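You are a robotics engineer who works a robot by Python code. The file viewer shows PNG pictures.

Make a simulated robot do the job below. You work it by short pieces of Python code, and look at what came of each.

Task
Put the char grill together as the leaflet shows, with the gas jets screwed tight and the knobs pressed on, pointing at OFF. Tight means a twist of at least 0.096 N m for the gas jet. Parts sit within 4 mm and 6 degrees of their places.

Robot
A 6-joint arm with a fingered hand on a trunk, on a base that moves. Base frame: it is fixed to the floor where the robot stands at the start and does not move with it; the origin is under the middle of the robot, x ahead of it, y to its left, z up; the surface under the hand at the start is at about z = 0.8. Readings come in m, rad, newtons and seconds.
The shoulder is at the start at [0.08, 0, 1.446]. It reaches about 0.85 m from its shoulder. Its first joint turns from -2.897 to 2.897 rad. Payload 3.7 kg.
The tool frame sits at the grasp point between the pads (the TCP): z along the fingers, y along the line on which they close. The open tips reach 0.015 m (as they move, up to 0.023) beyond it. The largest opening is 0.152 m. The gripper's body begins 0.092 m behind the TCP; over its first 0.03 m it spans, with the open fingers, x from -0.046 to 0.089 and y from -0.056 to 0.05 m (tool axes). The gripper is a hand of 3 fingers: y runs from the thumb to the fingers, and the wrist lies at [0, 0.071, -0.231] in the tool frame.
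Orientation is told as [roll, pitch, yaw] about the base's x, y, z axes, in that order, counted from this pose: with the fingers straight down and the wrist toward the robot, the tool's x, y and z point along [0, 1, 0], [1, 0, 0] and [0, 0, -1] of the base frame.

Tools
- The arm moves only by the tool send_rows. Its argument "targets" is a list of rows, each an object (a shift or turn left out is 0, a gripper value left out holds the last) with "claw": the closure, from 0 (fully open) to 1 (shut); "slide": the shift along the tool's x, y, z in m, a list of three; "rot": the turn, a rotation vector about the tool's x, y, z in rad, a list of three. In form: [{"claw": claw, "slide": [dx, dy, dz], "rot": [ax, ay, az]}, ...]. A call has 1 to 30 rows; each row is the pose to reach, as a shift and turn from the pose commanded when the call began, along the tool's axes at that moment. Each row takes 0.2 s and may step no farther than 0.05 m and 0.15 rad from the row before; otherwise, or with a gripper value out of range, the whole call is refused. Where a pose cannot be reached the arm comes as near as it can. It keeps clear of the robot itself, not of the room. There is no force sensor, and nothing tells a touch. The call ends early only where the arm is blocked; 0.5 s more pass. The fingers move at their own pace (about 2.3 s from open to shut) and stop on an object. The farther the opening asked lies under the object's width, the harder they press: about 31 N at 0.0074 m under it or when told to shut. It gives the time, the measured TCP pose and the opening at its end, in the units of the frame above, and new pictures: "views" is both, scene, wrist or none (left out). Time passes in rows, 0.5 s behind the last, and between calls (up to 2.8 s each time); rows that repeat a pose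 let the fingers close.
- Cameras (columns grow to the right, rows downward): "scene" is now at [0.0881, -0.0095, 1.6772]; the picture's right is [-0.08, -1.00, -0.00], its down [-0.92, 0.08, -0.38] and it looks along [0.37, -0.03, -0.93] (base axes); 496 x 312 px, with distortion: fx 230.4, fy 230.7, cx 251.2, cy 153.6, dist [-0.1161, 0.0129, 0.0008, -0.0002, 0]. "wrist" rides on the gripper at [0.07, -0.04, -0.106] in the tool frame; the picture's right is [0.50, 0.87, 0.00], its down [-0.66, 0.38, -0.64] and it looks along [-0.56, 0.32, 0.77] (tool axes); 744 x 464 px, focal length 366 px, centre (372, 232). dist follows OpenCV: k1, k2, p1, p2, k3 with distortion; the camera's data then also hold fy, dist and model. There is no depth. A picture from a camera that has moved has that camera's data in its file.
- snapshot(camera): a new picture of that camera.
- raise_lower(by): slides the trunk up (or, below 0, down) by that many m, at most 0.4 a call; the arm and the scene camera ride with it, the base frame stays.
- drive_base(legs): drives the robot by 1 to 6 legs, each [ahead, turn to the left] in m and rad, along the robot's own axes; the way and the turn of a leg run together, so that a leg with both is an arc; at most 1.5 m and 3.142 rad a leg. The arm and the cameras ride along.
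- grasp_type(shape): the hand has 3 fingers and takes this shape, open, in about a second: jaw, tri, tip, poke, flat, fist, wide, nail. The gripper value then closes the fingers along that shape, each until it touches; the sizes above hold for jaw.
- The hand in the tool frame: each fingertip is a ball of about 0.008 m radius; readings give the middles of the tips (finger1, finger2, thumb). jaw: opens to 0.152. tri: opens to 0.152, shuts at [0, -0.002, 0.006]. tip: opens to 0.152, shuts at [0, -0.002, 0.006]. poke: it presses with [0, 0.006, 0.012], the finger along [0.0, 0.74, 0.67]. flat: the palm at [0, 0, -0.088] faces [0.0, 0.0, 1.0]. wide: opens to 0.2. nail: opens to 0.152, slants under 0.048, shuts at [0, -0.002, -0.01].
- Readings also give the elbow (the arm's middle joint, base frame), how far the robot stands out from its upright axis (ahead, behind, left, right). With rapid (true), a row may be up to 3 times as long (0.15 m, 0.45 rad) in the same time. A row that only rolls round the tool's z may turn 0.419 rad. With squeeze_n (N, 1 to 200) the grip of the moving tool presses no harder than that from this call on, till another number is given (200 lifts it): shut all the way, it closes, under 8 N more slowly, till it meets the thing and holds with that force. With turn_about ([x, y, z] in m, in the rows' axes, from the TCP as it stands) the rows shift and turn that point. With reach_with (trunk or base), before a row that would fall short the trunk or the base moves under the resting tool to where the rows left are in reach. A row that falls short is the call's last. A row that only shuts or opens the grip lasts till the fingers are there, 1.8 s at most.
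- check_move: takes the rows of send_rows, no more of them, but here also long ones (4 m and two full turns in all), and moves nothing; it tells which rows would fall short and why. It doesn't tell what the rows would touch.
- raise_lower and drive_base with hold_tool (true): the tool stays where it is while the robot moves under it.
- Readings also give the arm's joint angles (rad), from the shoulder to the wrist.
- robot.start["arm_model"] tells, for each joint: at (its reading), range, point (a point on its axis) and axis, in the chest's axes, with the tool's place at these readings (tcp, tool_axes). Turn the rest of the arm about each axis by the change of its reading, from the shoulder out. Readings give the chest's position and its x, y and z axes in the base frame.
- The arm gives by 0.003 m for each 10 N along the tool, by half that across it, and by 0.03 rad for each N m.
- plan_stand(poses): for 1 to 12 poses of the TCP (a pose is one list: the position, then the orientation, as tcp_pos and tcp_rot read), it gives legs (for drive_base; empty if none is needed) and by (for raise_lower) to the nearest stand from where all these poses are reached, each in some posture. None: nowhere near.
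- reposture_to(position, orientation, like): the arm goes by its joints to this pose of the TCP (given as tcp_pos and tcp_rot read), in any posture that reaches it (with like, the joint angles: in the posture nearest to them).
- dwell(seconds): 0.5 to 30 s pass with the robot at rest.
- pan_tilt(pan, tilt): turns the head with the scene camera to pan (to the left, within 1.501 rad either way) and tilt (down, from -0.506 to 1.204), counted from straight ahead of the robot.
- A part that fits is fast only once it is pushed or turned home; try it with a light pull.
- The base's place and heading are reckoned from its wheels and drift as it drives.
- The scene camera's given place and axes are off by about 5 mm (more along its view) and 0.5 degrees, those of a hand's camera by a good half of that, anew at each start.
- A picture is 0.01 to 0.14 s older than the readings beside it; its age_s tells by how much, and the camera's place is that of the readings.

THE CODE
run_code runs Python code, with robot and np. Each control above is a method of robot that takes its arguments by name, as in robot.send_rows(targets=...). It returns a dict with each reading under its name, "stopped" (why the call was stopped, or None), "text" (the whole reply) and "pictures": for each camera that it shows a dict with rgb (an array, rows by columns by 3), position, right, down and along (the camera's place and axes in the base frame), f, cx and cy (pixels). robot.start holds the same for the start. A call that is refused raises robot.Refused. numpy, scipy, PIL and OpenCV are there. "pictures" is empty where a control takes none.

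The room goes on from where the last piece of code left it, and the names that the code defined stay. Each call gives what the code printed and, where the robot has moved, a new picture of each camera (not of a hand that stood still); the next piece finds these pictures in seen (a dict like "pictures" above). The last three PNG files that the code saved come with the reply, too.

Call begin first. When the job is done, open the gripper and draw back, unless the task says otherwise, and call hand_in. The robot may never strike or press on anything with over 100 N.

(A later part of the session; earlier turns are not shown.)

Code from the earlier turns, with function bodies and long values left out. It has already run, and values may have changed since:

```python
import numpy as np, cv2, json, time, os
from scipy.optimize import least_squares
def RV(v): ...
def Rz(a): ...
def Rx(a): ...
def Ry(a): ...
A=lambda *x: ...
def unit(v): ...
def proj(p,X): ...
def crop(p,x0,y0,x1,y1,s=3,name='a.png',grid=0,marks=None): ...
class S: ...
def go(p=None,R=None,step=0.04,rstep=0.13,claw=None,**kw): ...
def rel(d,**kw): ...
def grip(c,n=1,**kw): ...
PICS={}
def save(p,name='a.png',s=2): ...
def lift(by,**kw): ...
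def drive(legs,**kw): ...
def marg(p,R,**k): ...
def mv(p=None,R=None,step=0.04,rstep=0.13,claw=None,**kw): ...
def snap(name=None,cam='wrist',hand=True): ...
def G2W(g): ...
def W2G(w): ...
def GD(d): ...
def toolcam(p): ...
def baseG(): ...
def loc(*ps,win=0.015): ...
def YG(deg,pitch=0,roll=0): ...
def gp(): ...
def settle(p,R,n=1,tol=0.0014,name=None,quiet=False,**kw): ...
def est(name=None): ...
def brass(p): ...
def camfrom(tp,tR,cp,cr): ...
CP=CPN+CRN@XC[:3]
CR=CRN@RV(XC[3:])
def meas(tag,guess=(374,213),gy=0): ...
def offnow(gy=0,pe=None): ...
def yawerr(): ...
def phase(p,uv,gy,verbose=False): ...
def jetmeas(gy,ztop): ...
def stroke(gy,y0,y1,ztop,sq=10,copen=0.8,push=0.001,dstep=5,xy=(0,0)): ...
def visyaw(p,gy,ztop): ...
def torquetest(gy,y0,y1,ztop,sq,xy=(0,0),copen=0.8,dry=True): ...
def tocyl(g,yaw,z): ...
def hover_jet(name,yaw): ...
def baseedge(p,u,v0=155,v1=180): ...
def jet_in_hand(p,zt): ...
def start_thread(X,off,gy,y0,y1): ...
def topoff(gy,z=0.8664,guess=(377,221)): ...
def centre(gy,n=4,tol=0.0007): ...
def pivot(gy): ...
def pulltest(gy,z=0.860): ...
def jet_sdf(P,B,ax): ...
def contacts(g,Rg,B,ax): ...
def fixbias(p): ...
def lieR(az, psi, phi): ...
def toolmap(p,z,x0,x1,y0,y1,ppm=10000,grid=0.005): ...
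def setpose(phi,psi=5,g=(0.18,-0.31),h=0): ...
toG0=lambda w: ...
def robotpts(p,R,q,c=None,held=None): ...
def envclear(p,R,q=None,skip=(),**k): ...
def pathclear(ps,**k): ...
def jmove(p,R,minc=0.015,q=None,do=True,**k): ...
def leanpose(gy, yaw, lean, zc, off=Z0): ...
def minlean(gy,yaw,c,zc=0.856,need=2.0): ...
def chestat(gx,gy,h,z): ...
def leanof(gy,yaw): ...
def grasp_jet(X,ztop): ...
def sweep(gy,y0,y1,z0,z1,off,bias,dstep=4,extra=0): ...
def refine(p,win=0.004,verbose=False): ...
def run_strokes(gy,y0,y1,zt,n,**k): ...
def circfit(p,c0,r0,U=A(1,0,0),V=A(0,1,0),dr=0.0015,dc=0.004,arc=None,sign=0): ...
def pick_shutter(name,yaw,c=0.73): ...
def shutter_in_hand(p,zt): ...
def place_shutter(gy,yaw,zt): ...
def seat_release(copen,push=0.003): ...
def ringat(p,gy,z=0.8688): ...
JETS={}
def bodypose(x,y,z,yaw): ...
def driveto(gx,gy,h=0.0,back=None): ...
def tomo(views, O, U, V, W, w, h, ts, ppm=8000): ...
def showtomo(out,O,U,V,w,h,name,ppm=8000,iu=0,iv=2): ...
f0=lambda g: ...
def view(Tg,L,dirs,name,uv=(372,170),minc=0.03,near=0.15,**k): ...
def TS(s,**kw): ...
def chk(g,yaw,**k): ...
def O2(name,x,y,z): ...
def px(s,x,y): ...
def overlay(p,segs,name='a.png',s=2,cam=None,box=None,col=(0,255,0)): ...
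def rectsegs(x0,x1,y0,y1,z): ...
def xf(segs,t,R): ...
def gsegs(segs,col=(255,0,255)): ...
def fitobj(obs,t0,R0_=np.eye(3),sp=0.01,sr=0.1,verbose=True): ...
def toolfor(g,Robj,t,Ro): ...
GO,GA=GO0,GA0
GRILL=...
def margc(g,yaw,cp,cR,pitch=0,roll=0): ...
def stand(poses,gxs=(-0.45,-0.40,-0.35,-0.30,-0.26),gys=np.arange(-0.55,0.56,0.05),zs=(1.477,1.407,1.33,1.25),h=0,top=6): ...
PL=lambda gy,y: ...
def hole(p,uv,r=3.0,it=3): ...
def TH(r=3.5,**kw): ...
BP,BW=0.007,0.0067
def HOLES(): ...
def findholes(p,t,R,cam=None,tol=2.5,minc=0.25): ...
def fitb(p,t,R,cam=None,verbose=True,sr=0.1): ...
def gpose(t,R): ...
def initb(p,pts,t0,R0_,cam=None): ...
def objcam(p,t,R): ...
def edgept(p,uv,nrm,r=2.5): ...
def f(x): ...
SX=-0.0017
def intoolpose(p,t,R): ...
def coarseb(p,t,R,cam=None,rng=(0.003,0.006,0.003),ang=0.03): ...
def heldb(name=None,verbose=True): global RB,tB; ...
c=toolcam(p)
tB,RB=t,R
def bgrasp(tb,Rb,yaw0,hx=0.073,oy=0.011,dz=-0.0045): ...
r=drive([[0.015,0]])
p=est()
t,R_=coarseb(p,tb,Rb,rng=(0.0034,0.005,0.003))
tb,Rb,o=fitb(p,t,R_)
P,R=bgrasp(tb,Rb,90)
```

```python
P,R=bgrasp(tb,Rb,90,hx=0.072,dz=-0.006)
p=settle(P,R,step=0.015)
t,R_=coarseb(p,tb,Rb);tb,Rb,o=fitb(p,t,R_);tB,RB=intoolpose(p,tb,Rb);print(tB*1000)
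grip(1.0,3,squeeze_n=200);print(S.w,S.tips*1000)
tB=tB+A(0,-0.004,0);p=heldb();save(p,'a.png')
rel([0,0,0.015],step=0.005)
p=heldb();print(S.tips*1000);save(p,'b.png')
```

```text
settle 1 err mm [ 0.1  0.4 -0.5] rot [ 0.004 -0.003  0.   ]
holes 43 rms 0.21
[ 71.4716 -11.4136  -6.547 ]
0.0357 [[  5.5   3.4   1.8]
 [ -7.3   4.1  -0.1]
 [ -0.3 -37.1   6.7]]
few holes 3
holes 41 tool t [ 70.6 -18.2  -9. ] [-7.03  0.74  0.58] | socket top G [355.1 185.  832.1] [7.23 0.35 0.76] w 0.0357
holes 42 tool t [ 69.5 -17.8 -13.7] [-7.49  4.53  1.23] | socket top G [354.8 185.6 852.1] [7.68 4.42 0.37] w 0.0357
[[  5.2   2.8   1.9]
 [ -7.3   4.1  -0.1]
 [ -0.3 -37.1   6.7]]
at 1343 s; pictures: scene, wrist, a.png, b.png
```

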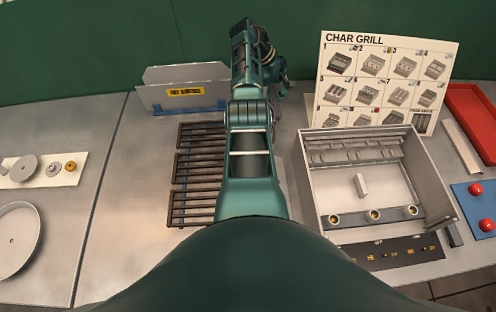

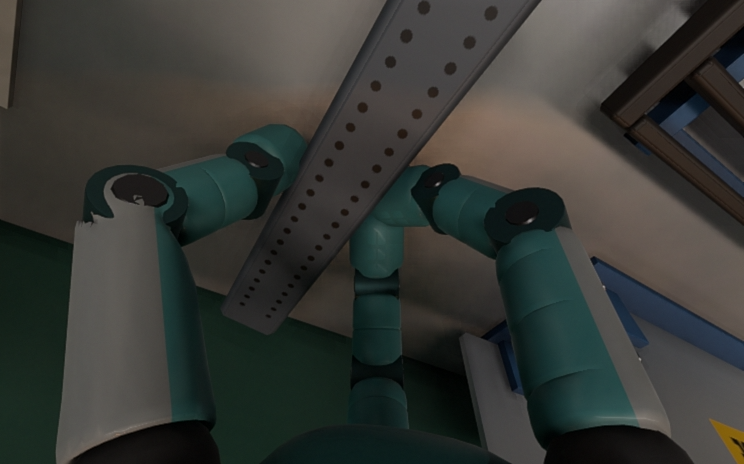

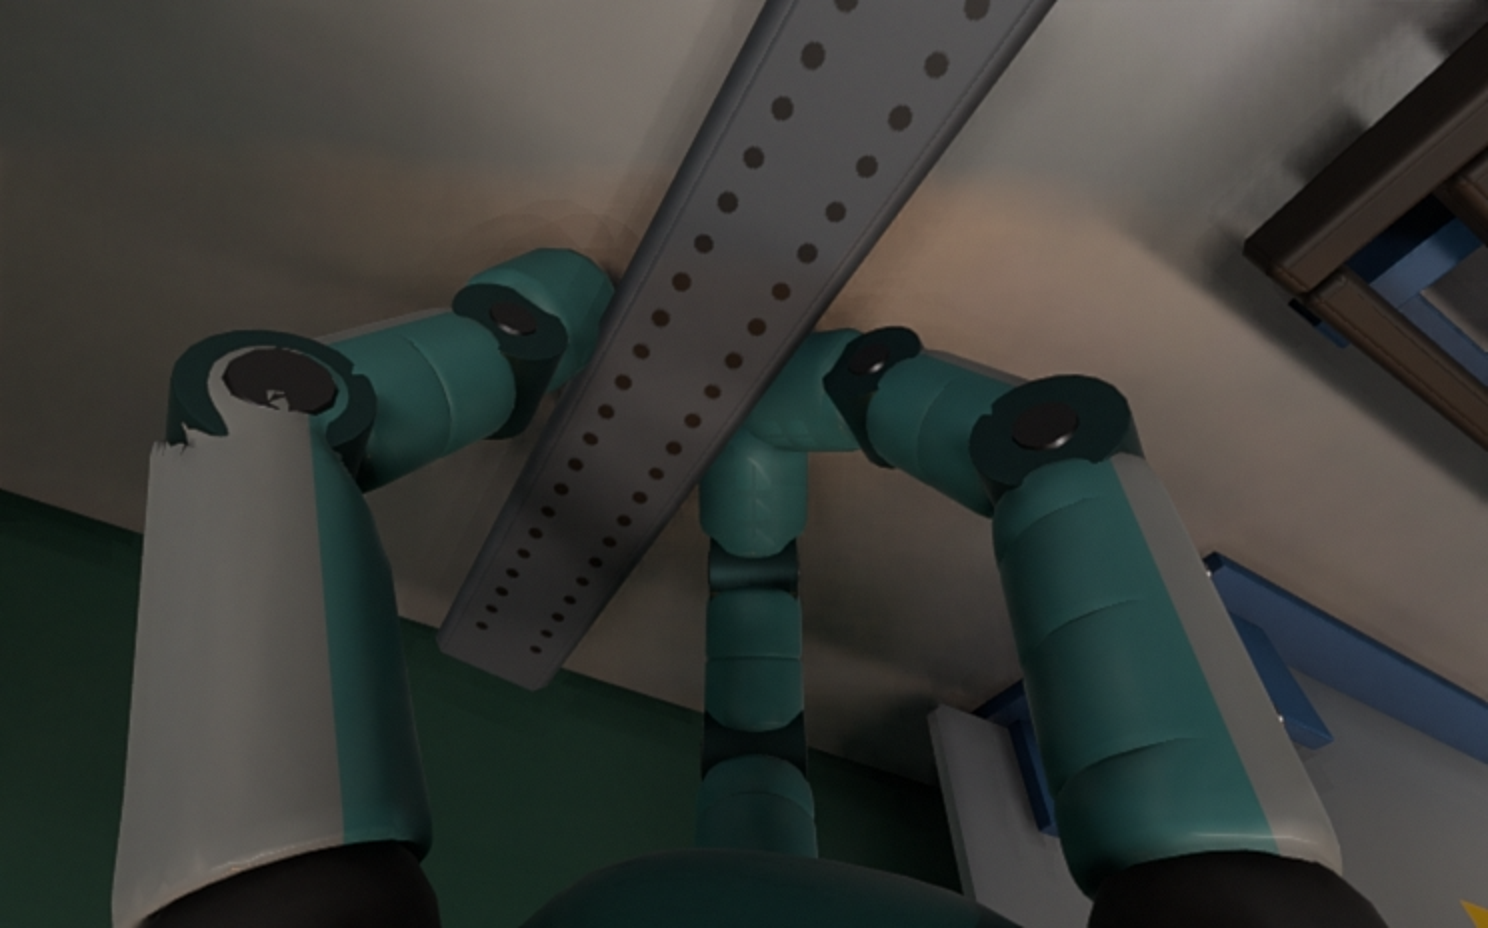

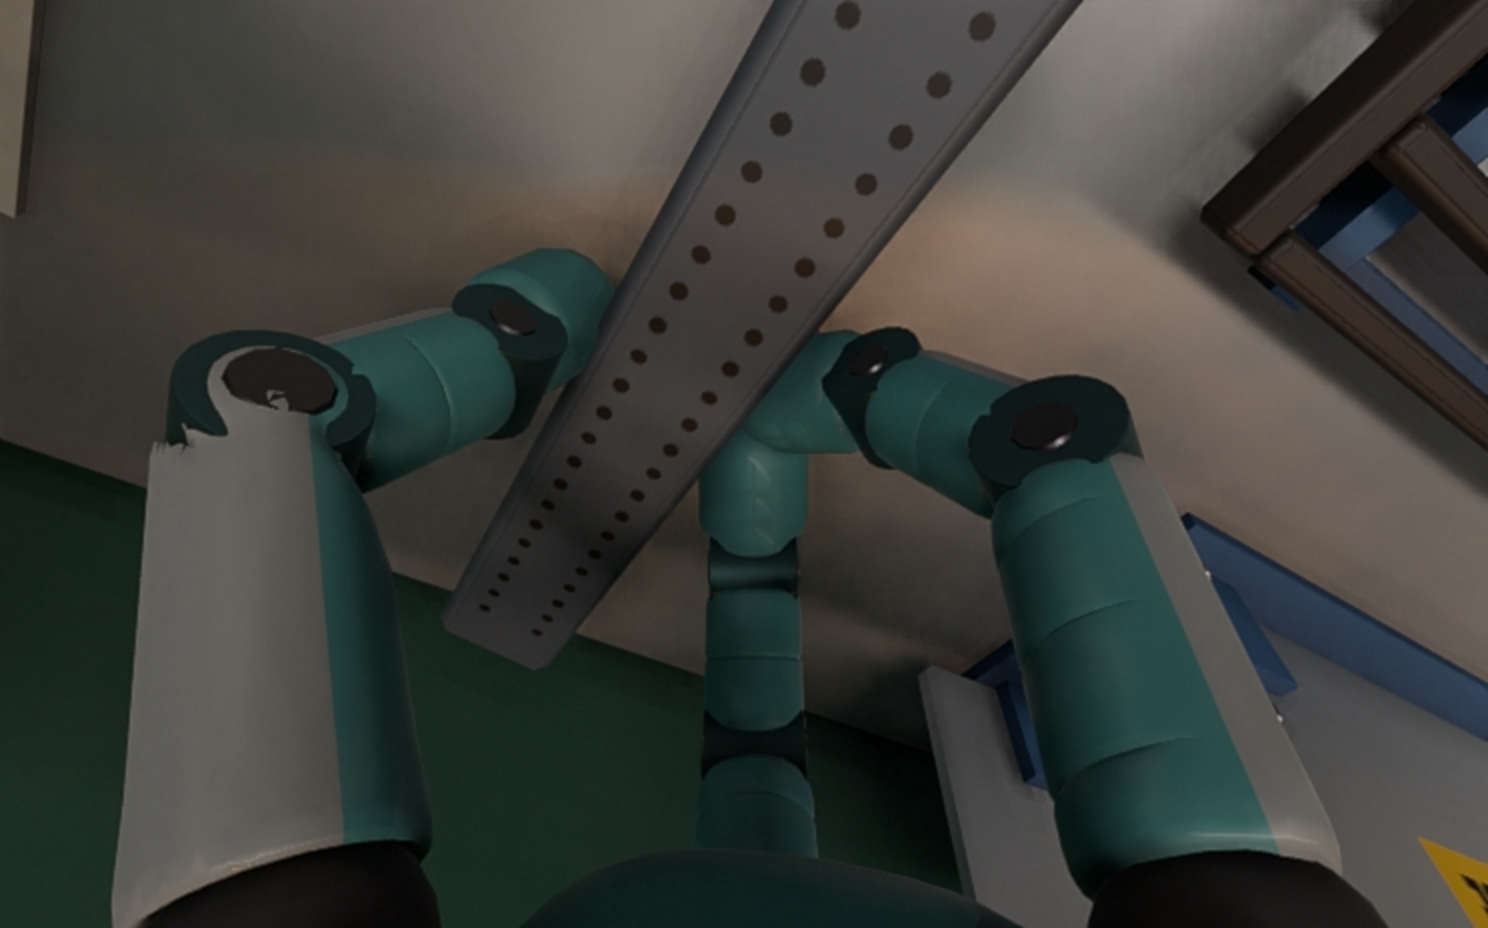

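```python
rel([0,0,0.012],step=0.004)
p=heldb();print(S.tips*1000)
robot.dwell(seconds=3)
p=heldb();print(S.tips*1000)
ps=snap('s1','scene');crop(ps,230,60,330,140,8,'a.png')
```

```text
holes 42 tool t [ 69.5 -17.8 -13.8] [-7.48  4.55  1.24] | socket top G [356.  184.3 866.1] [7.31 4.52 0.37] w 0.0357
[[  5.2   2.8   1.9]
 [ -7.3   4.1  -0.1]
 [ -0.3 -37.1   6.7]]
holes 42 tool t [ 69.5 -17.5 -14. ] [-6.76  4.68  1.3 ] | socket top G [356.1 184.6 866.3] [6.6  4.64 0.28] w 0.0357
[[  5.2   2.8   1.9]
 [ -7.3   4.1  -0.1]
 [ -0.3 -37.1   6.7]]
at 1347 s; pictures: scene, wrist, a.png
```

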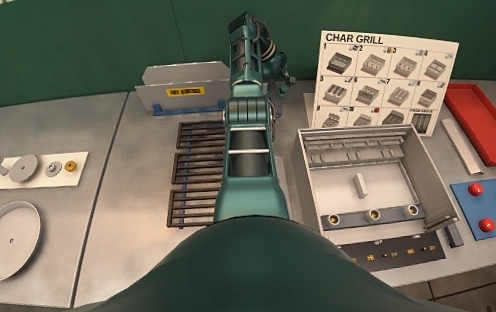

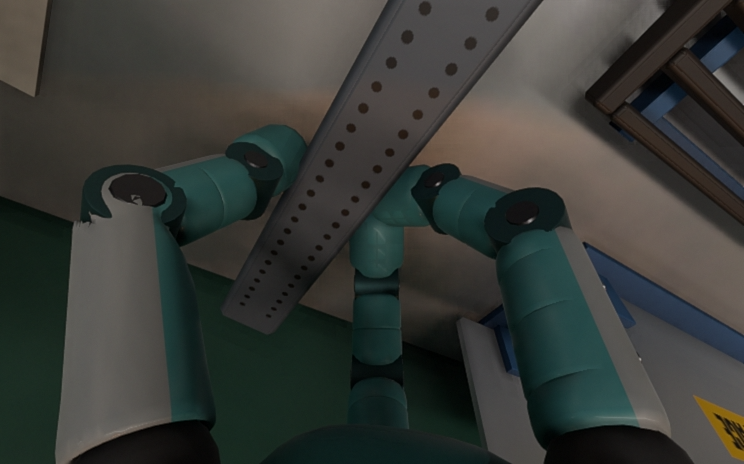

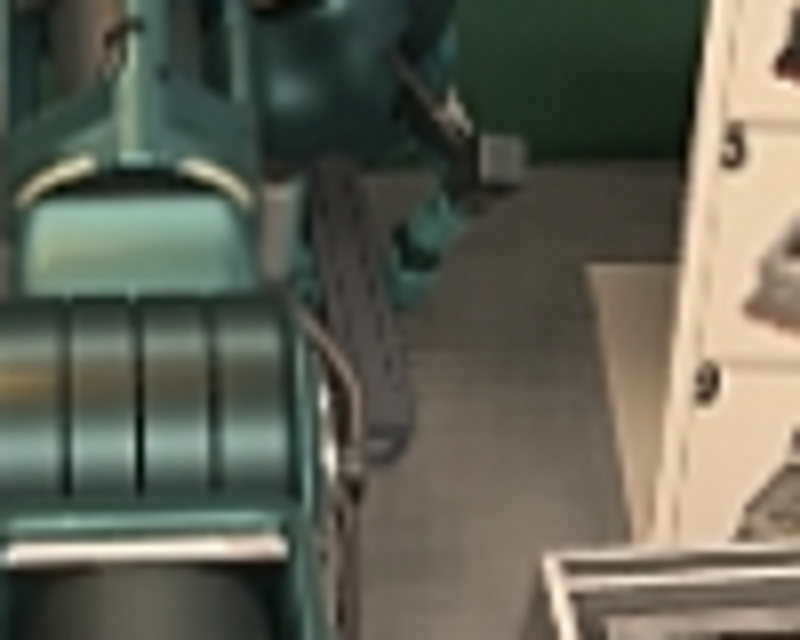

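```python
lift(0.14);print(S.cp,gp())
mv(G2W([0.375,0.205,0.995]),YG(90),step=0.02)
lift(0.11,hold_tool=True);print(S.cp,gp())
mv(G2W([0.30,0.205,0.995]),YG(90),step=0.02)
lift(0.07,hold_tool=True);print(S.cp,gp())
p=heldb()
mv(G2W([0.10,0.19,1.0]),YG(90),step=0.025)
print(marg(G2W([0.0,-0.04,1.0]),YG(90)),marg(G2W([0.07,0.018,1.0]),YG(90)),marg(G2W([0.07,0.018,0.88]),YG(90)))
p=heldb()
```

```text
[0.1152 0.1287 1.2866] [425.5 203.7 991.4]
[0.1155 0.1287 1.3947] [377.4 204.9 996.4]
[0.115  0.1293 1.4637] [296.2 205.8 995.1]
holes 43 tool t [ 69.3 -17.2 -14.1] [-6.25  4.78  1.42] | socket top G [ 225.8  188.3 1009.3] [ 6.05  5.05 -1.16] w 0.0366
0.319494581265777 0.42359072354136806 0.7733469288416446
holes 43 tool t [ 69.3 -17.  -14.4] [-5.78  5.01  1.44] | socket top G [  30.2  172.3 1016.2] [ 5.69  4.92 -1.15] w 0.037
at 1358 s; pictures: scene, wrist
```

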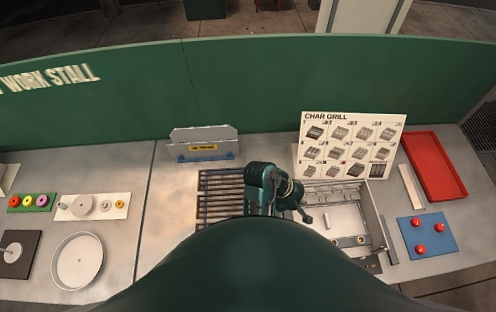

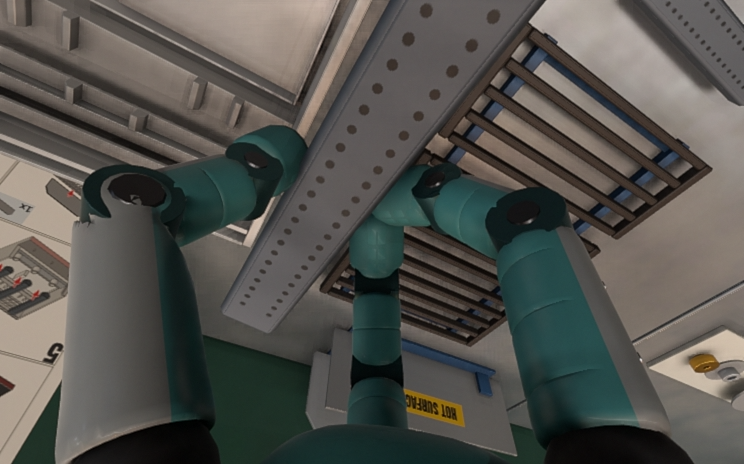

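```python
mv(G2W([-0.01,-0.04,0.99]),YG(90),step=0.03)
p=heldb('bl');save(p,'b.png');loc(p,win=0.012)
def bpose(gy,ztop,dx=0,dy=0,pitch=0,roll=0):
    Ro=Rz(GA)@Ry(np.radians(pitch))@Rx(np.radians(roll));return toolfor([0.0003+dx,gy+dy,ztop],Ro,tB+RB@A(SX,0,-0.0),RB)
P,R=bpose(0,0.965);mv(P,R,step=0.025)
P,R=bpose(0,0.912);mv(P,R,step=0.02)
p=heldb('bh');
def circ(c,r,z,n=24): 
    a=np.linspace(0,2*np.pi,n+1);X=np.c_[c[0]+r*np.cos(a),c[1]+r*np.sin(a),np.full(n+1,z)];return [(X[i],X[i+1]) for i in range(n)]
def GUIDES(): 
    o=[]
    for gy in (-0.101,0,0.101):
        o+=circ((0.0003,gy),0.014,0.8688)
        for s in (-1,1): o+=[([0.1555,gy+s*0.010,0.86],[0.175,gy+s*0.010,0.86])]
    return o
overlay(p,gsegs(GUIDES()+GRILL),'a.png')
```

```text
holes 43 tool t [ 69.1 -17.  -14.5] [-5.62  5.11  1.46] | socket top G [ -81.7  -56.7 1006.4] [ 5.58  5.13 -1.16] w 0.037
G shift mm [0.35 0.87] deg 0.16 n 4 rms px 0.14
G shift mm [0. 0.] deg 0.0 n 4 rms px 0.14
holes 43 tool t [ 67.5 -16.4 -19.9] [-3.95  9.8   1.74] | socket top G [  1.    2.9 916.7] [-1.53  4.55 -0.58] w 0.0373
at 1363 s; pictures: scene, wrist, b.png, a.png
```

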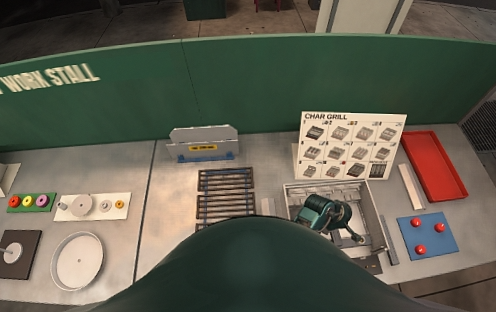

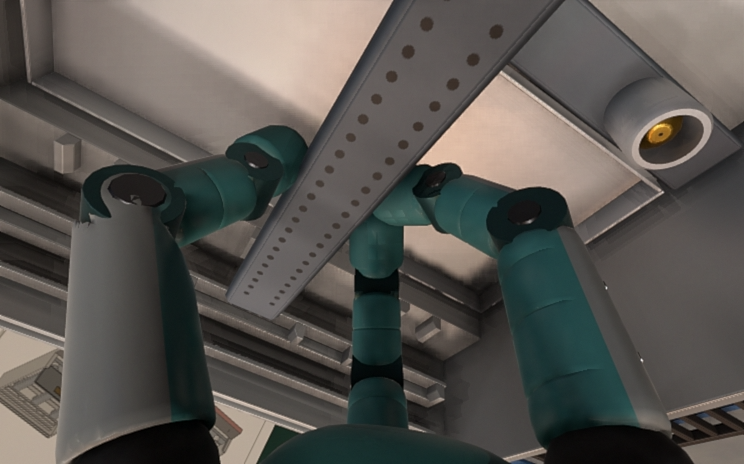

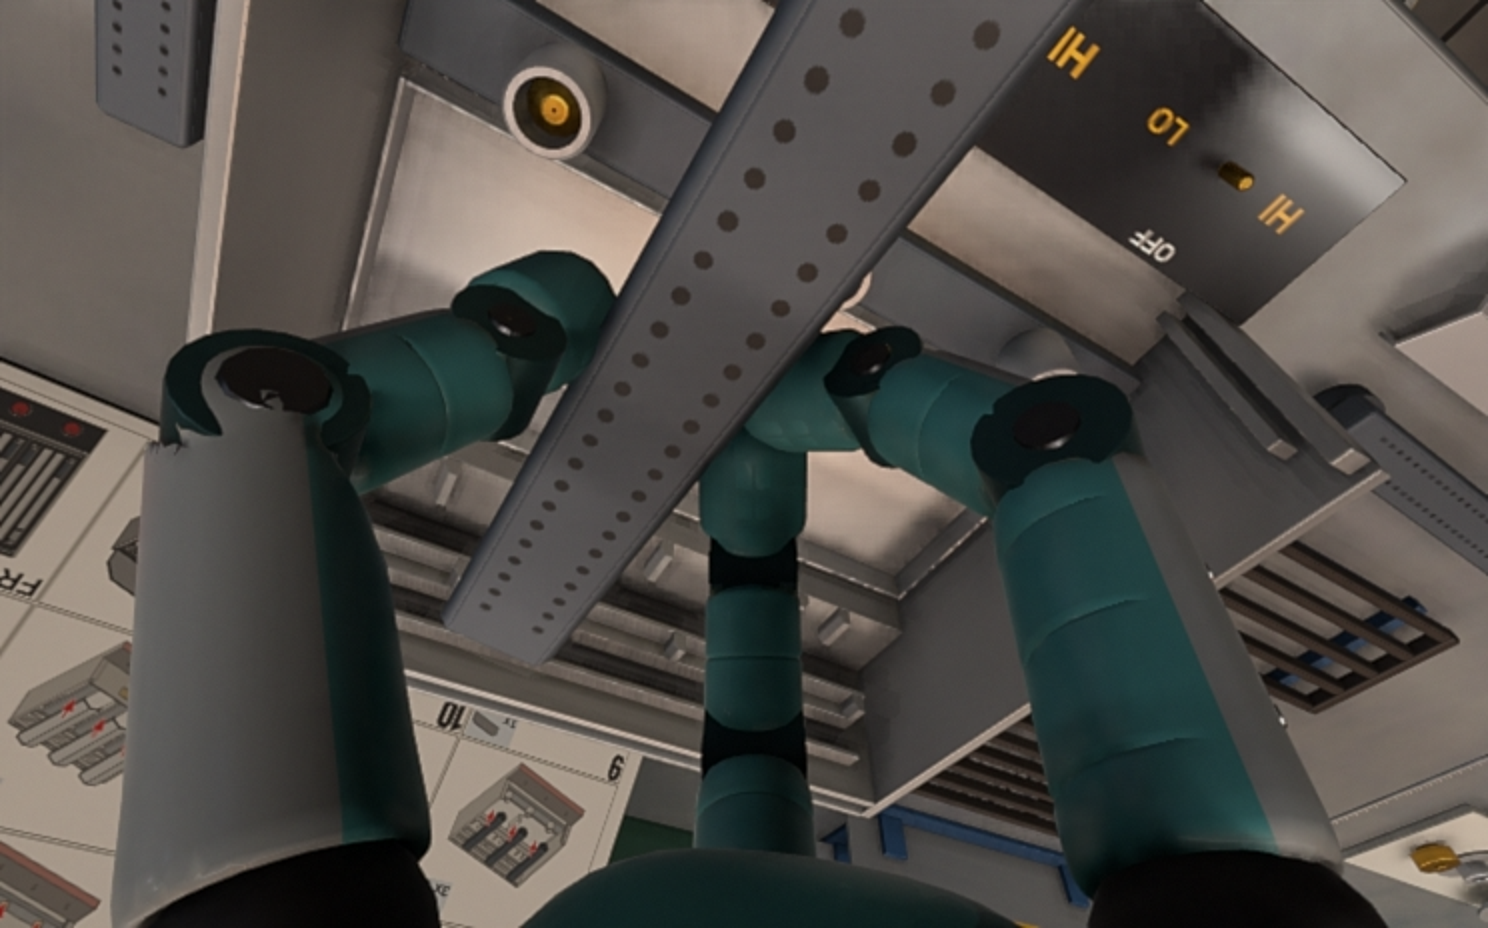

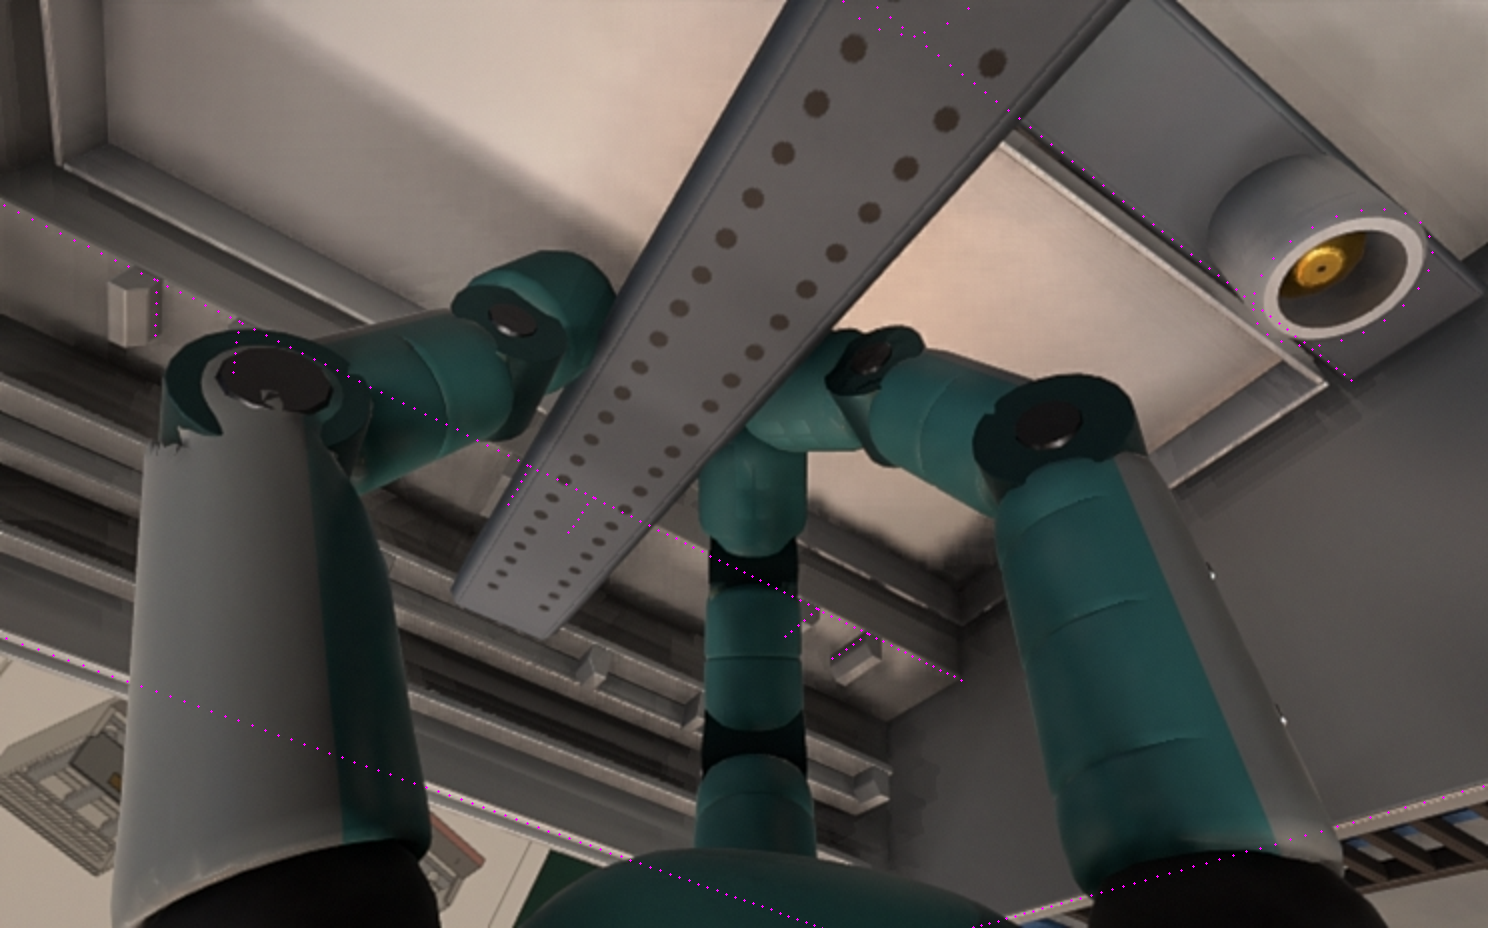

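```python
JETS.clear();JETS.update({'L':0.101,'R':-0.101})
SB=A(SX,0,-0.030);FT=A(0.158,0,-0.030)
def bstate(name=None,ref=True):
    p=heldb(name,verbose=False)
    q=refine(p) if ref else p
    Rw=q['tR']@RB;tw=q['tp']+q['tR']@tB;sb=W2G(tw+Rw@SB);ft=W2G(tw+Rw@FT)
    print('socket mouth',(sb*1000).round(1),'foot',(ft*1000).round(1),'rpy',gpose(tw,Rw)[1],'w',S.w,'nlm',q.get('nlm'),'ref shift',((W2G(q['tp'])-W2G(p['tp']))*1000).round(1),'dz cmd %.1f'%((q['tp'][2]-S.pc[2])*1000))
    q['sb'],q['ft'],q['tw'],q['Rw']=sb,ft,tw,Rw;return q
def balign(q,gy,zs,dx=0,dy=0,step=0.005,droll=0,yawfix=True):
    sb,ft=q['sb'],q['ft'];ang=-np.arctan2(ft[1]-sb[1],ft[0]-sb[0]) if yawfix else 0
    D=Rz(ang)@RV(GD([1,0,0])*np.radians(droll));Pw=G2W([0.0003+dx,gy+dy,zs])+D@(q['tp']-G2W(sb));Rn=D@q['tR']
    S.pc=q['tp'].copy();S.Rc=q['tR'].copy();go(Pw,Rn,step=step)
q=bstate()
balign(q,0,0.880);q=bstate('bm1');overlay(q,gsegs(GUIDES()+GRILL),'a.png')
```

```text
socket mouth [ -1.9   2.1 886.9] foot [157.3   0.5 874.2] rpy [-1.53  4.55 -0.58] w 0.0373 nlm 1 ref shift [-0.5  0.1  0. ] dz cmd -0.7
socket mouth [  0.9  -0.4 881.7] foot [160.   -0.8 868.7] rpy [-1.88  4.66 -0.14] w 0.0373 nlm 1 ref shift [-1.4  0.8  0.6] dz cmd 1.5
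at 1364 s; pictures: scene, wrist, a.png
```

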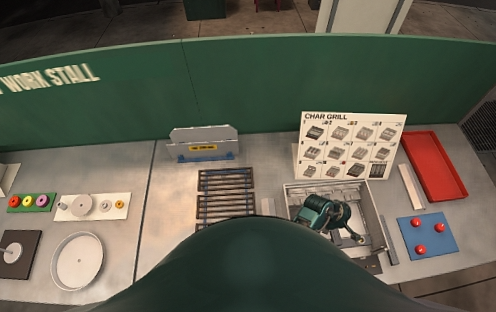

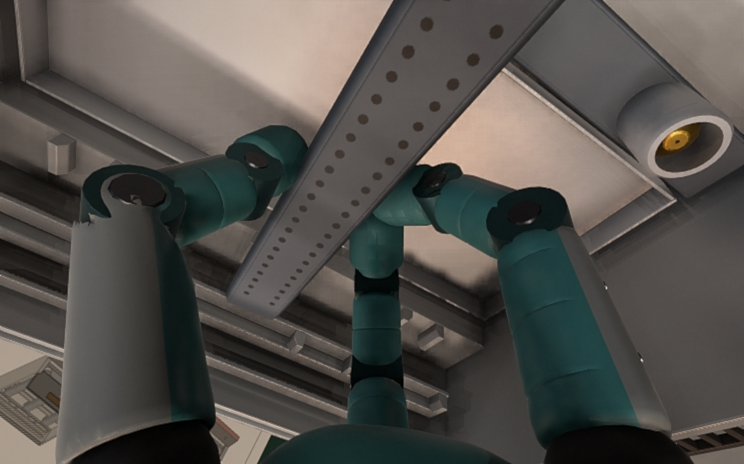

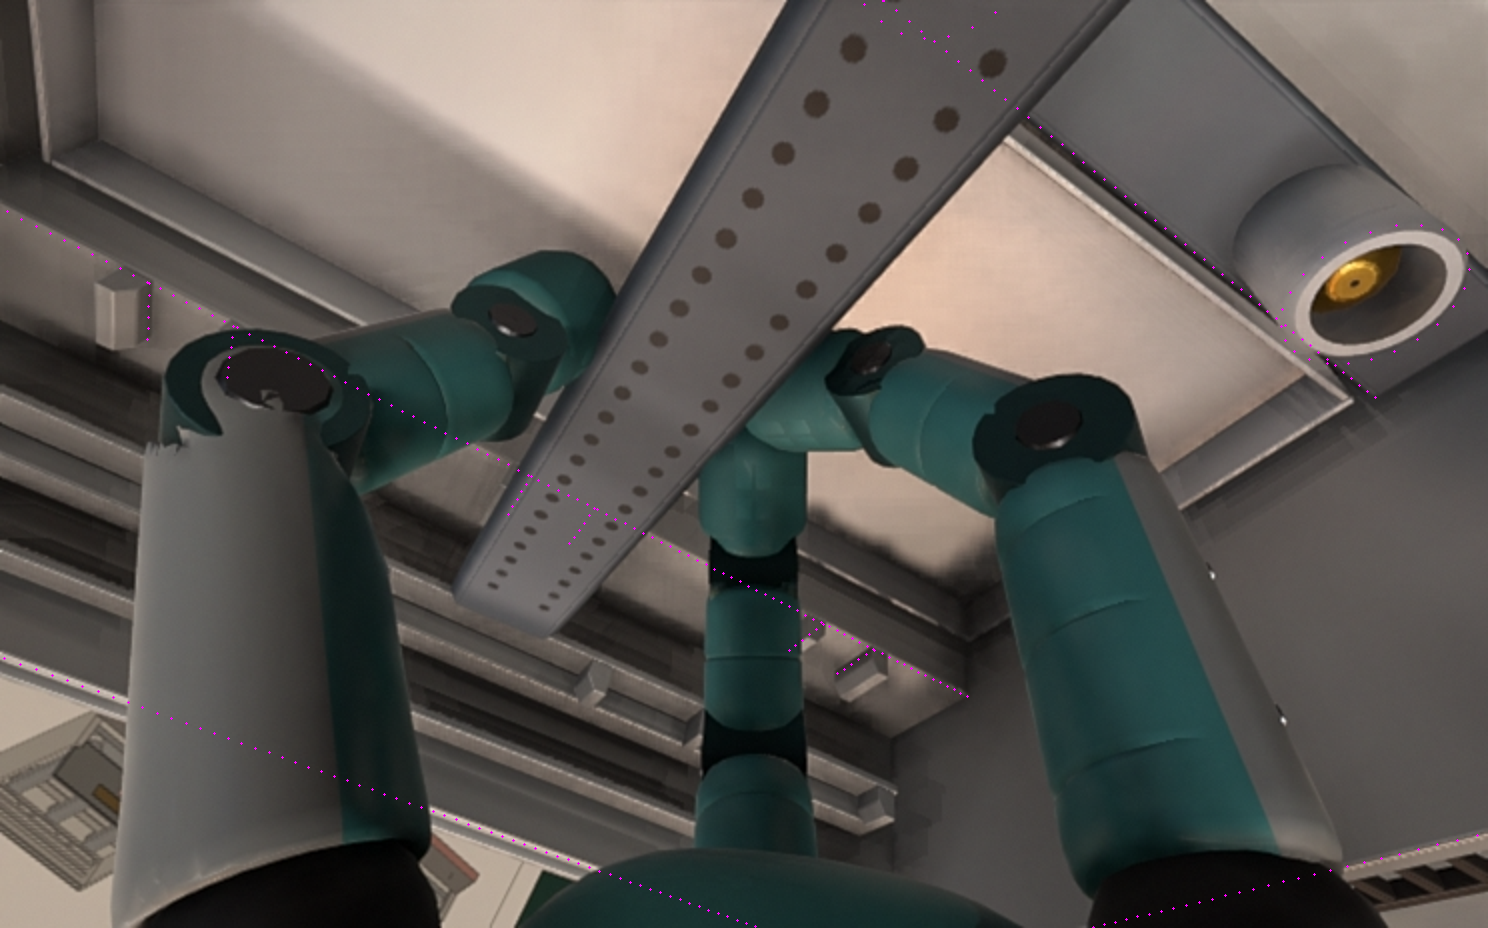

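```python
balign(q,0,0.874,dx=-0.0005,dy=0.0002,droll=1.5,step=0.004);q=bstate('bm2')
if abs(q['sb'][0]-0.0)<0.0012 and abs(q['sb'][1])<0.001:
    go(S.pc-A(0,0,0.004),step=0.002);q=bstate('bm3')
overlay(q,gsegs(GUIDES()+GRILL),'a.png')
```

```text
socket mouth [  2.7  -1.2 873.2] foot [161.8  -1.1 860.3] rpy [-0.21  4.65  0.04] w 0.0373 nlm 0 ref shift [0. 0. 0.] dz cmd -0.7
at 1365 s; pictures: scene, wrist, a.png
```

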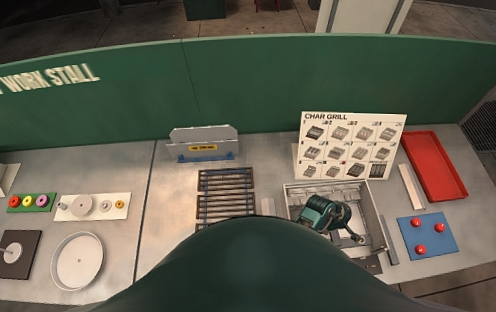

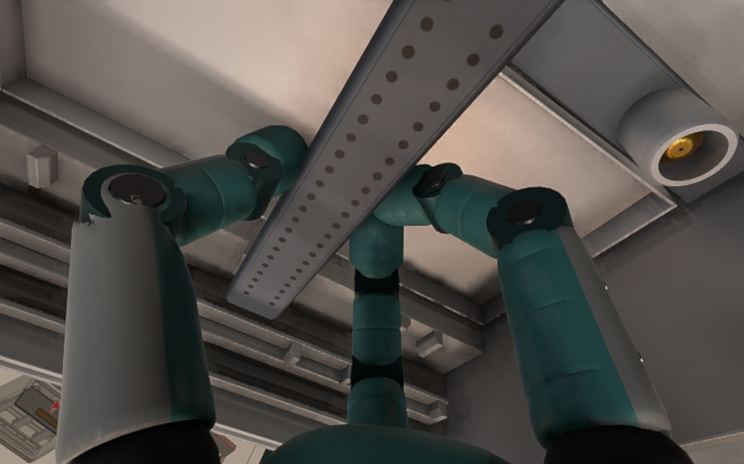

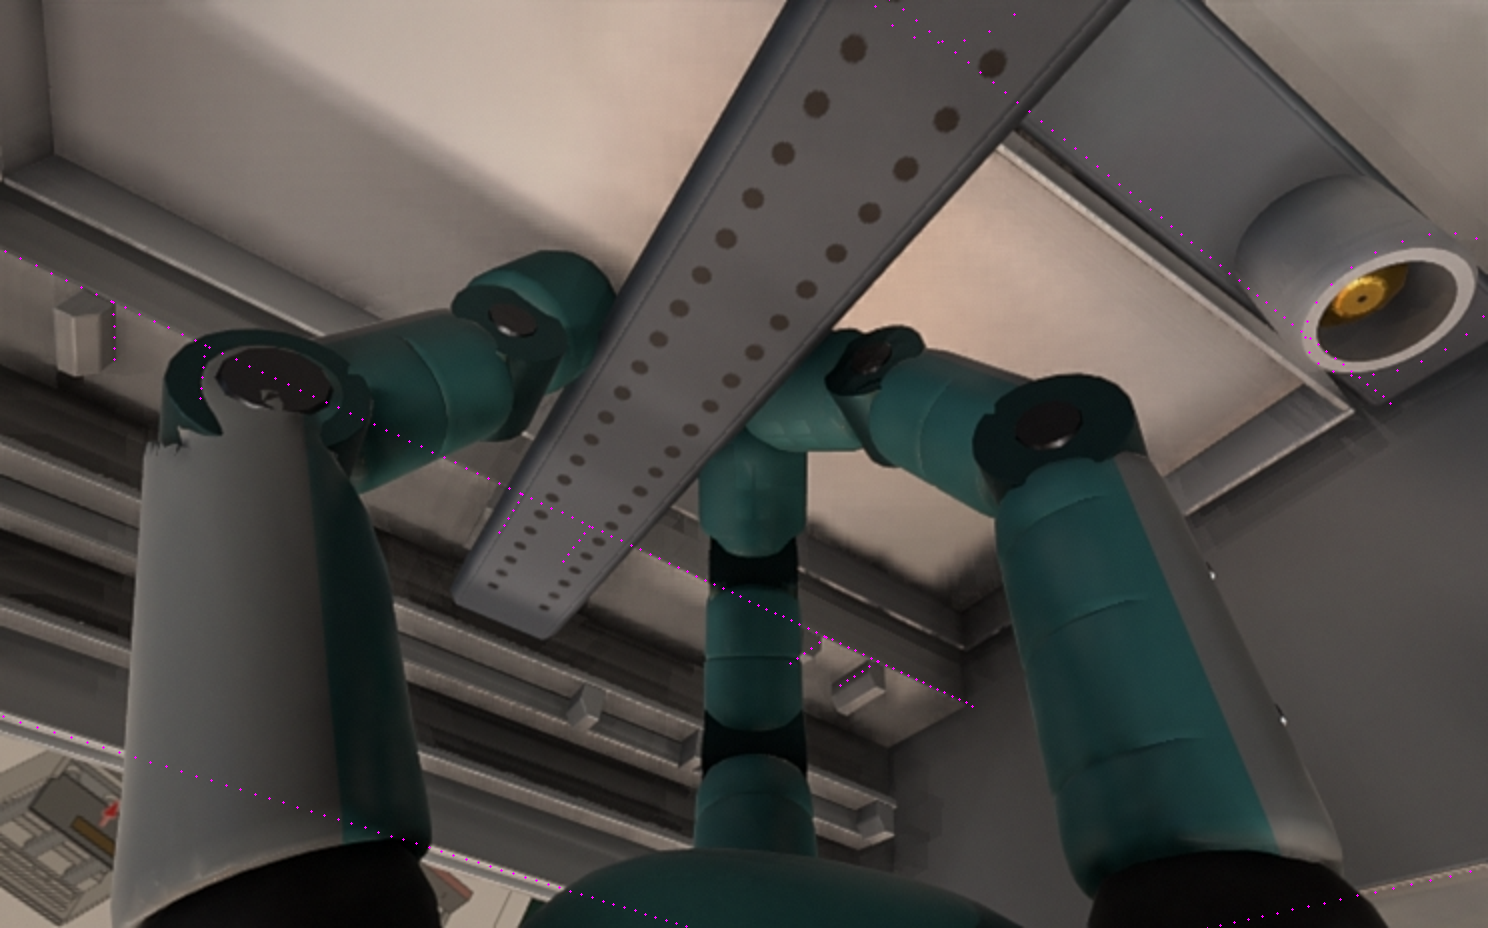

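```python
def jetpt(p,g,r=12):
    im=p['rgb'].astype(np.float32);u0,v0=int(round(g[0])),int(round(g[1]))
    if not(r+4<u0<740-r and r+4<v0<460-r): return None
    w=im[v0-r-4:v0+r+5,u0-r-4:u0+r+5];y=w[...,0]-w[...,2]
    cl=cv2.morphologyEx(y,cv2.MORPH_CLOSE,cv2.getStructuringElement(cv2.MORPH_ELLIPSE,(7,7)));er=cv2.erode(cl,np.ones((3,3)))
    d=cv2.GaussianBlur((cl-y)*(er>70),(0,0),0.8);j,i=np.unravel_index(d.argmax(),d.shape)
    if d.max()<20: return None
    return hole(p,A(u0-r-4+i,v0-r-4+j),2.8)[0]
def edgeobs(p,segs,r=4,ds=0.008,mask=None,thr=3.0):
    g=cv2.GaussianBlur(cv2.cvtColor(p['rgb'],cv2.COLOR_RGB2GRAY).astype(np.float32),(0,0),0.6);rgb=p['rgb'].astype(int)
    green=cv2.dilate(((rgb[...,1]>rgb[...,0]+6)|(rgb.max(2)<22)).astype(np.uint8),np.ones((13,13)))>0
    if mask is not None: green|=mask
    o=[];s=np.arange(-r,r+.01,0.1)
    for sg in segs:
        a,b=A(sg[0]),A(sg[1]);n=max(1,int(np.linalg.norm(b-a)/ds));pol=sg[2] if len(sg)>2 else 0
        for k in (np.arange(n)+.5)/n:
            X=a+(b-a)*k
            if (X-p['position'])@p['along']<0.03: continue
            u=proj(p,X)
            if not(8<u[0]<736 and 8<u[1]<456) or green[int(u[1]),int(u[0])]: continue
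            tn=unit(proj(p,X+unit(b-a)*0.001)-u);nr=A(-tn[1],tn[0])
            pr=np.mean([cv2.remap(g,(u[0]+j*tn[0]+s*nr[0]).astype(np.float32)[None],(u[1]+j*tn[1]+s*nr[1]).astype(np.float32)[None],cv2.INTER_CUBIC)[0] for j in (-2,-1,0,1,2)],0)
            d=np.convolve(np.gradient(pr)*10,np.ones(7)/7,'same');d=np.abs(d) if pol==0 else d*pol;i=np.argmax(d[4:-4])+4
            if d[i]>thr and 5<i<len(s)-6: o.append((X,u+s[i]*nr,nr,d[i]))
    return o
def refine2(p,segs=(),pts=(),mask=None,sp=0.0012,sr=0.004,r=5,verbose=False):
    q=dict(p);Pn=list(pts)
    for n,gy in JETS.items():
        Xj=G2W([0.0003,gy,0.8626]);u=jetpt(p,proj(p,Xj))
        if u is not None: Pn.append((Xj,u))
    x=np.zeros(6);E=[]
    for it in range(3):
        if it>0 or not Pn: E=edgeobs(q,[(G2W(s[0]),G2W(s[1]))+tuple(s[2:]) for s in segs],r if it<2 else 2.5,mask=mask)
        def f(x):
            c=camfrom(p['tp']+x[:3],RV(x[3:])@p['tR'],CP,CR);o=[x[:3]/sp,x[3:]/sr]
            if Pn: o.append(((proj(c,np.array([a for a,b in Pn]))-np.array([b for a,b in Pn]))/0.3).ravel())
            if E: o.append(((proj(c,np.array([e[0] for e in E]))-np.array([e[1] for e in E]))*np.array([e[2] for e in E])).sum(1)/1.5)
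            return np.concatenate(o)
        s=least_squares(f,x,x_scale=0.001,loss='soft_l1',f_scale=1.5);x=s.x
        q['tp']=p['tp']+x[:3];q['tR']=RV(x[3:])@p['tR'];q.update(camfrom(q['tp'],q['tR'],CP,CR))
    q['nlm']=(len(Pn),len(E));q['E']=E
    if verbose: print('refine2',q['nlm'],(Rz(-GA)@x[:3]*1000).round(1),np.degrees(Rz(-GA)@x[3:]).round(2))
    return q
def polymask(p,Xs,grow=5):
    Xs=np.array(Xs);Xs=Xs[(Xs-p['position'])@p['along']>0.015]
    m=np.zeros(p['rgb'].shape[:2],np.uint8);cv2.fillConvexPoly(m,cv2.convexHull(np.clip(proj(p,Xs),-3000,3000).astype(np.int32)),1);return cv2.dilate(m,np.ones((2*grow+1,)*2))>0
def boxpts(x0,x1,y0,y1,z0,z1,n=2): return np.array([[x,y,z] for x in np.linspace(x0,x1,n) for y in (y0,y1) for z in (z0,z1)])
GSEG=[([0.1555,-.15,0.86],[0.1555,.15,0.86]),([0.0153,-.15,0.8408],[0.0153,.15,0.8408]),([-0.0153,-.15,0.8408],[-0.0153,.15,0.8408])]
def bstate(name=None,p=None):
    if p is None: p=heldb(name,verbose=False)
    m=polymask(p,p['tp']+(tB+boxpts(-0.019,0.165,-0.018,0.018,-0.03,0,8)@RB.T)@p['tR'].T)
    q=refine2(p,GSEG,mask=m)
    Rw=q['tR']@RB;tw=q['tp']+q['tR']@tB;sb=W2G(tw+Rw@SB);ft=W2G(tw+Rw@FT)
    print('mouth',(sb*1000).round(1),'foot',(ft*1000).round(1),'rpy',gpose(tw,Rw)[1],'w',S.w,'nlm',q.get('nlm'),'shift',((W2G(q['tp'])-W2G(p['tp']))*1000).round(1),'dz cmd %.1f'%((q['tp'][2]-S.pc[2])*1000))
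    q['sb'],q['ft'],q['tw'],q['Rw']=sb,ft,tw,Rw;return q
for n in ('bh','bm1','bm2'): q=bstate(p=PICS[n])
overlay(q,gsegs(GUIDES()+GRILL+GSEG),'a.png')
```

```text
mouth [ -6.2   4.4 888. ] foot [153.    2.4 875. ] rpy [-1.35  4.67 -0.7 ] w 0.0373 nlm (1, 16) shift [-4.8  2.1  1.1] dz cmd 13.7
mouth [  1.   -1.  882.3] foot [160.2  -1.1 869.9] rpy [-1.85  4.47 -0.04] w 0.0373 nlm (1, 33) shift [-1.4  0.4  1.4] dz cmd 8.1
mouth [  0.3  -1.  874.4] foot [159.5  -0.4 861.9] rpy [-0.21  4.47  0.19] w 0.0373 nlm (1, 31) shift [-2.5  0.4  1.4] dz cmd 0.7
at 1365 s; pictures: a.png
```

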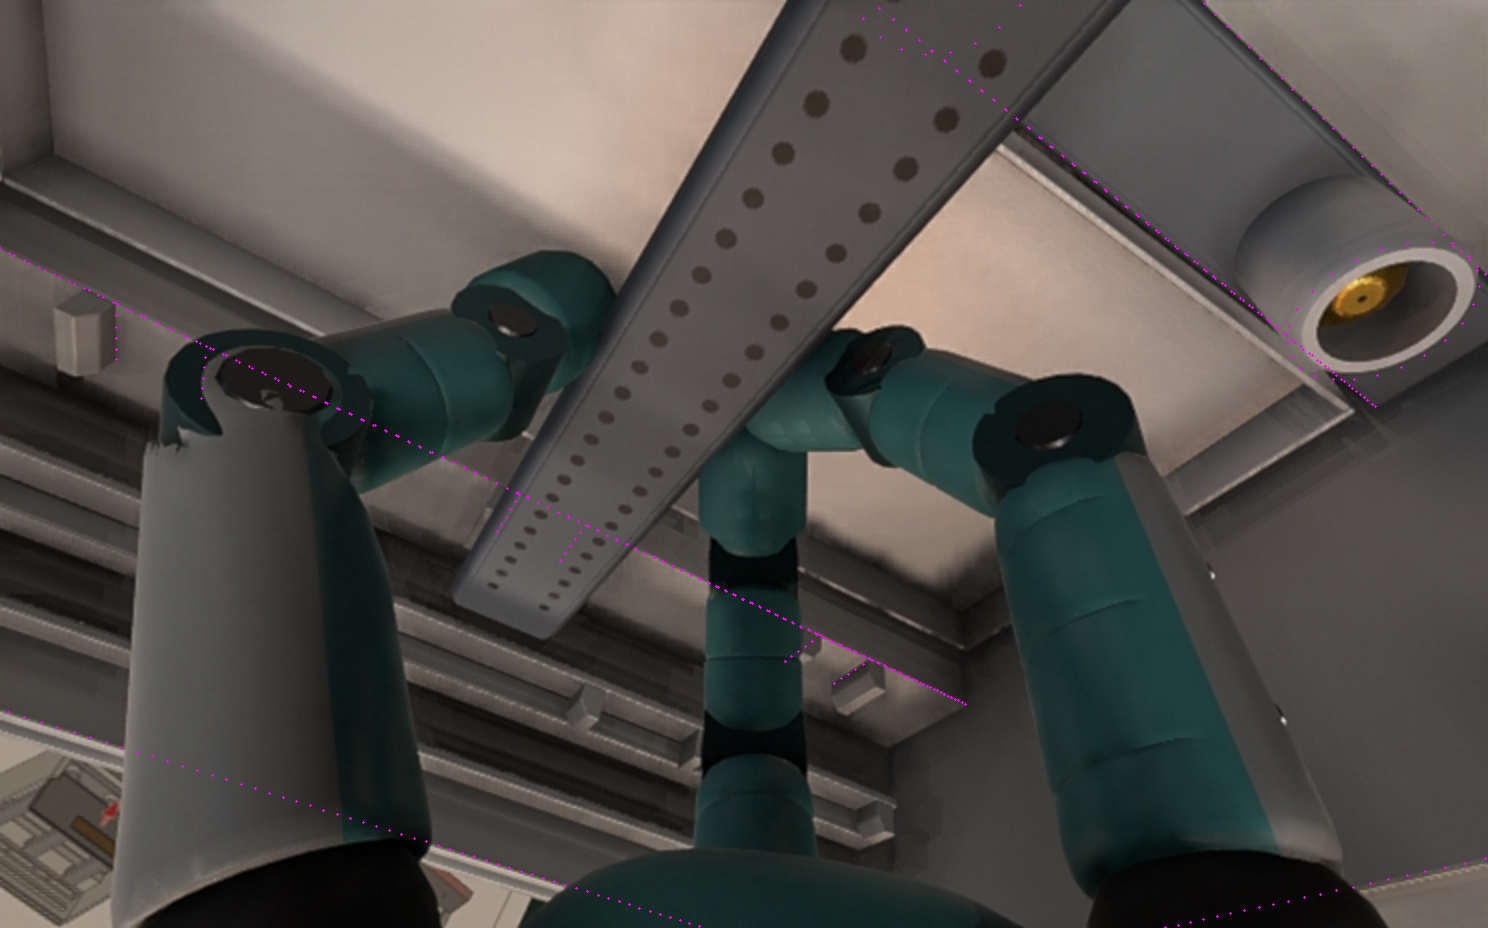

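```python
balign(q,0,0.8715,dx=-0.0004,dy=0.0002,step=0.002,yawfix=False);q=bstate('bm3')
for i in range(2):
    go(S.pc-A(0,0,0.0025),step=0.002);q=bstate('bm4')
overlay(q,gsegs(GUIDES()+GRILL+GSEG),'a.png')
```

```text
mouth [  0.1   0.9 868.8] foot [159.6  -0.2 860.8] rpy [-0.94  2.86 -0.4 ] w 0.0372 nlm (1, 30) shift [-1.   0.3  2. ] dz cmd -0.7
mouth [  0.6   0.2 865.2] foot [160.2  -0.3 860.6] rpy [-0.96  1.66 -0.17] w 0.0372 nlm (1, 28) shift [-2.2  0.7  0.7] dz cmd -0.2
mouth [  0.9  -0.  861.4] foot [160.6  -0.4 860.5] rpy [-0.96  0.35 -0.13] w 0.0372 nlm (1, 30) shift [-1.1  0.5  1.1] dz cmd 0.2
at 1368 s; pictures: scene, wrist, a.png
```

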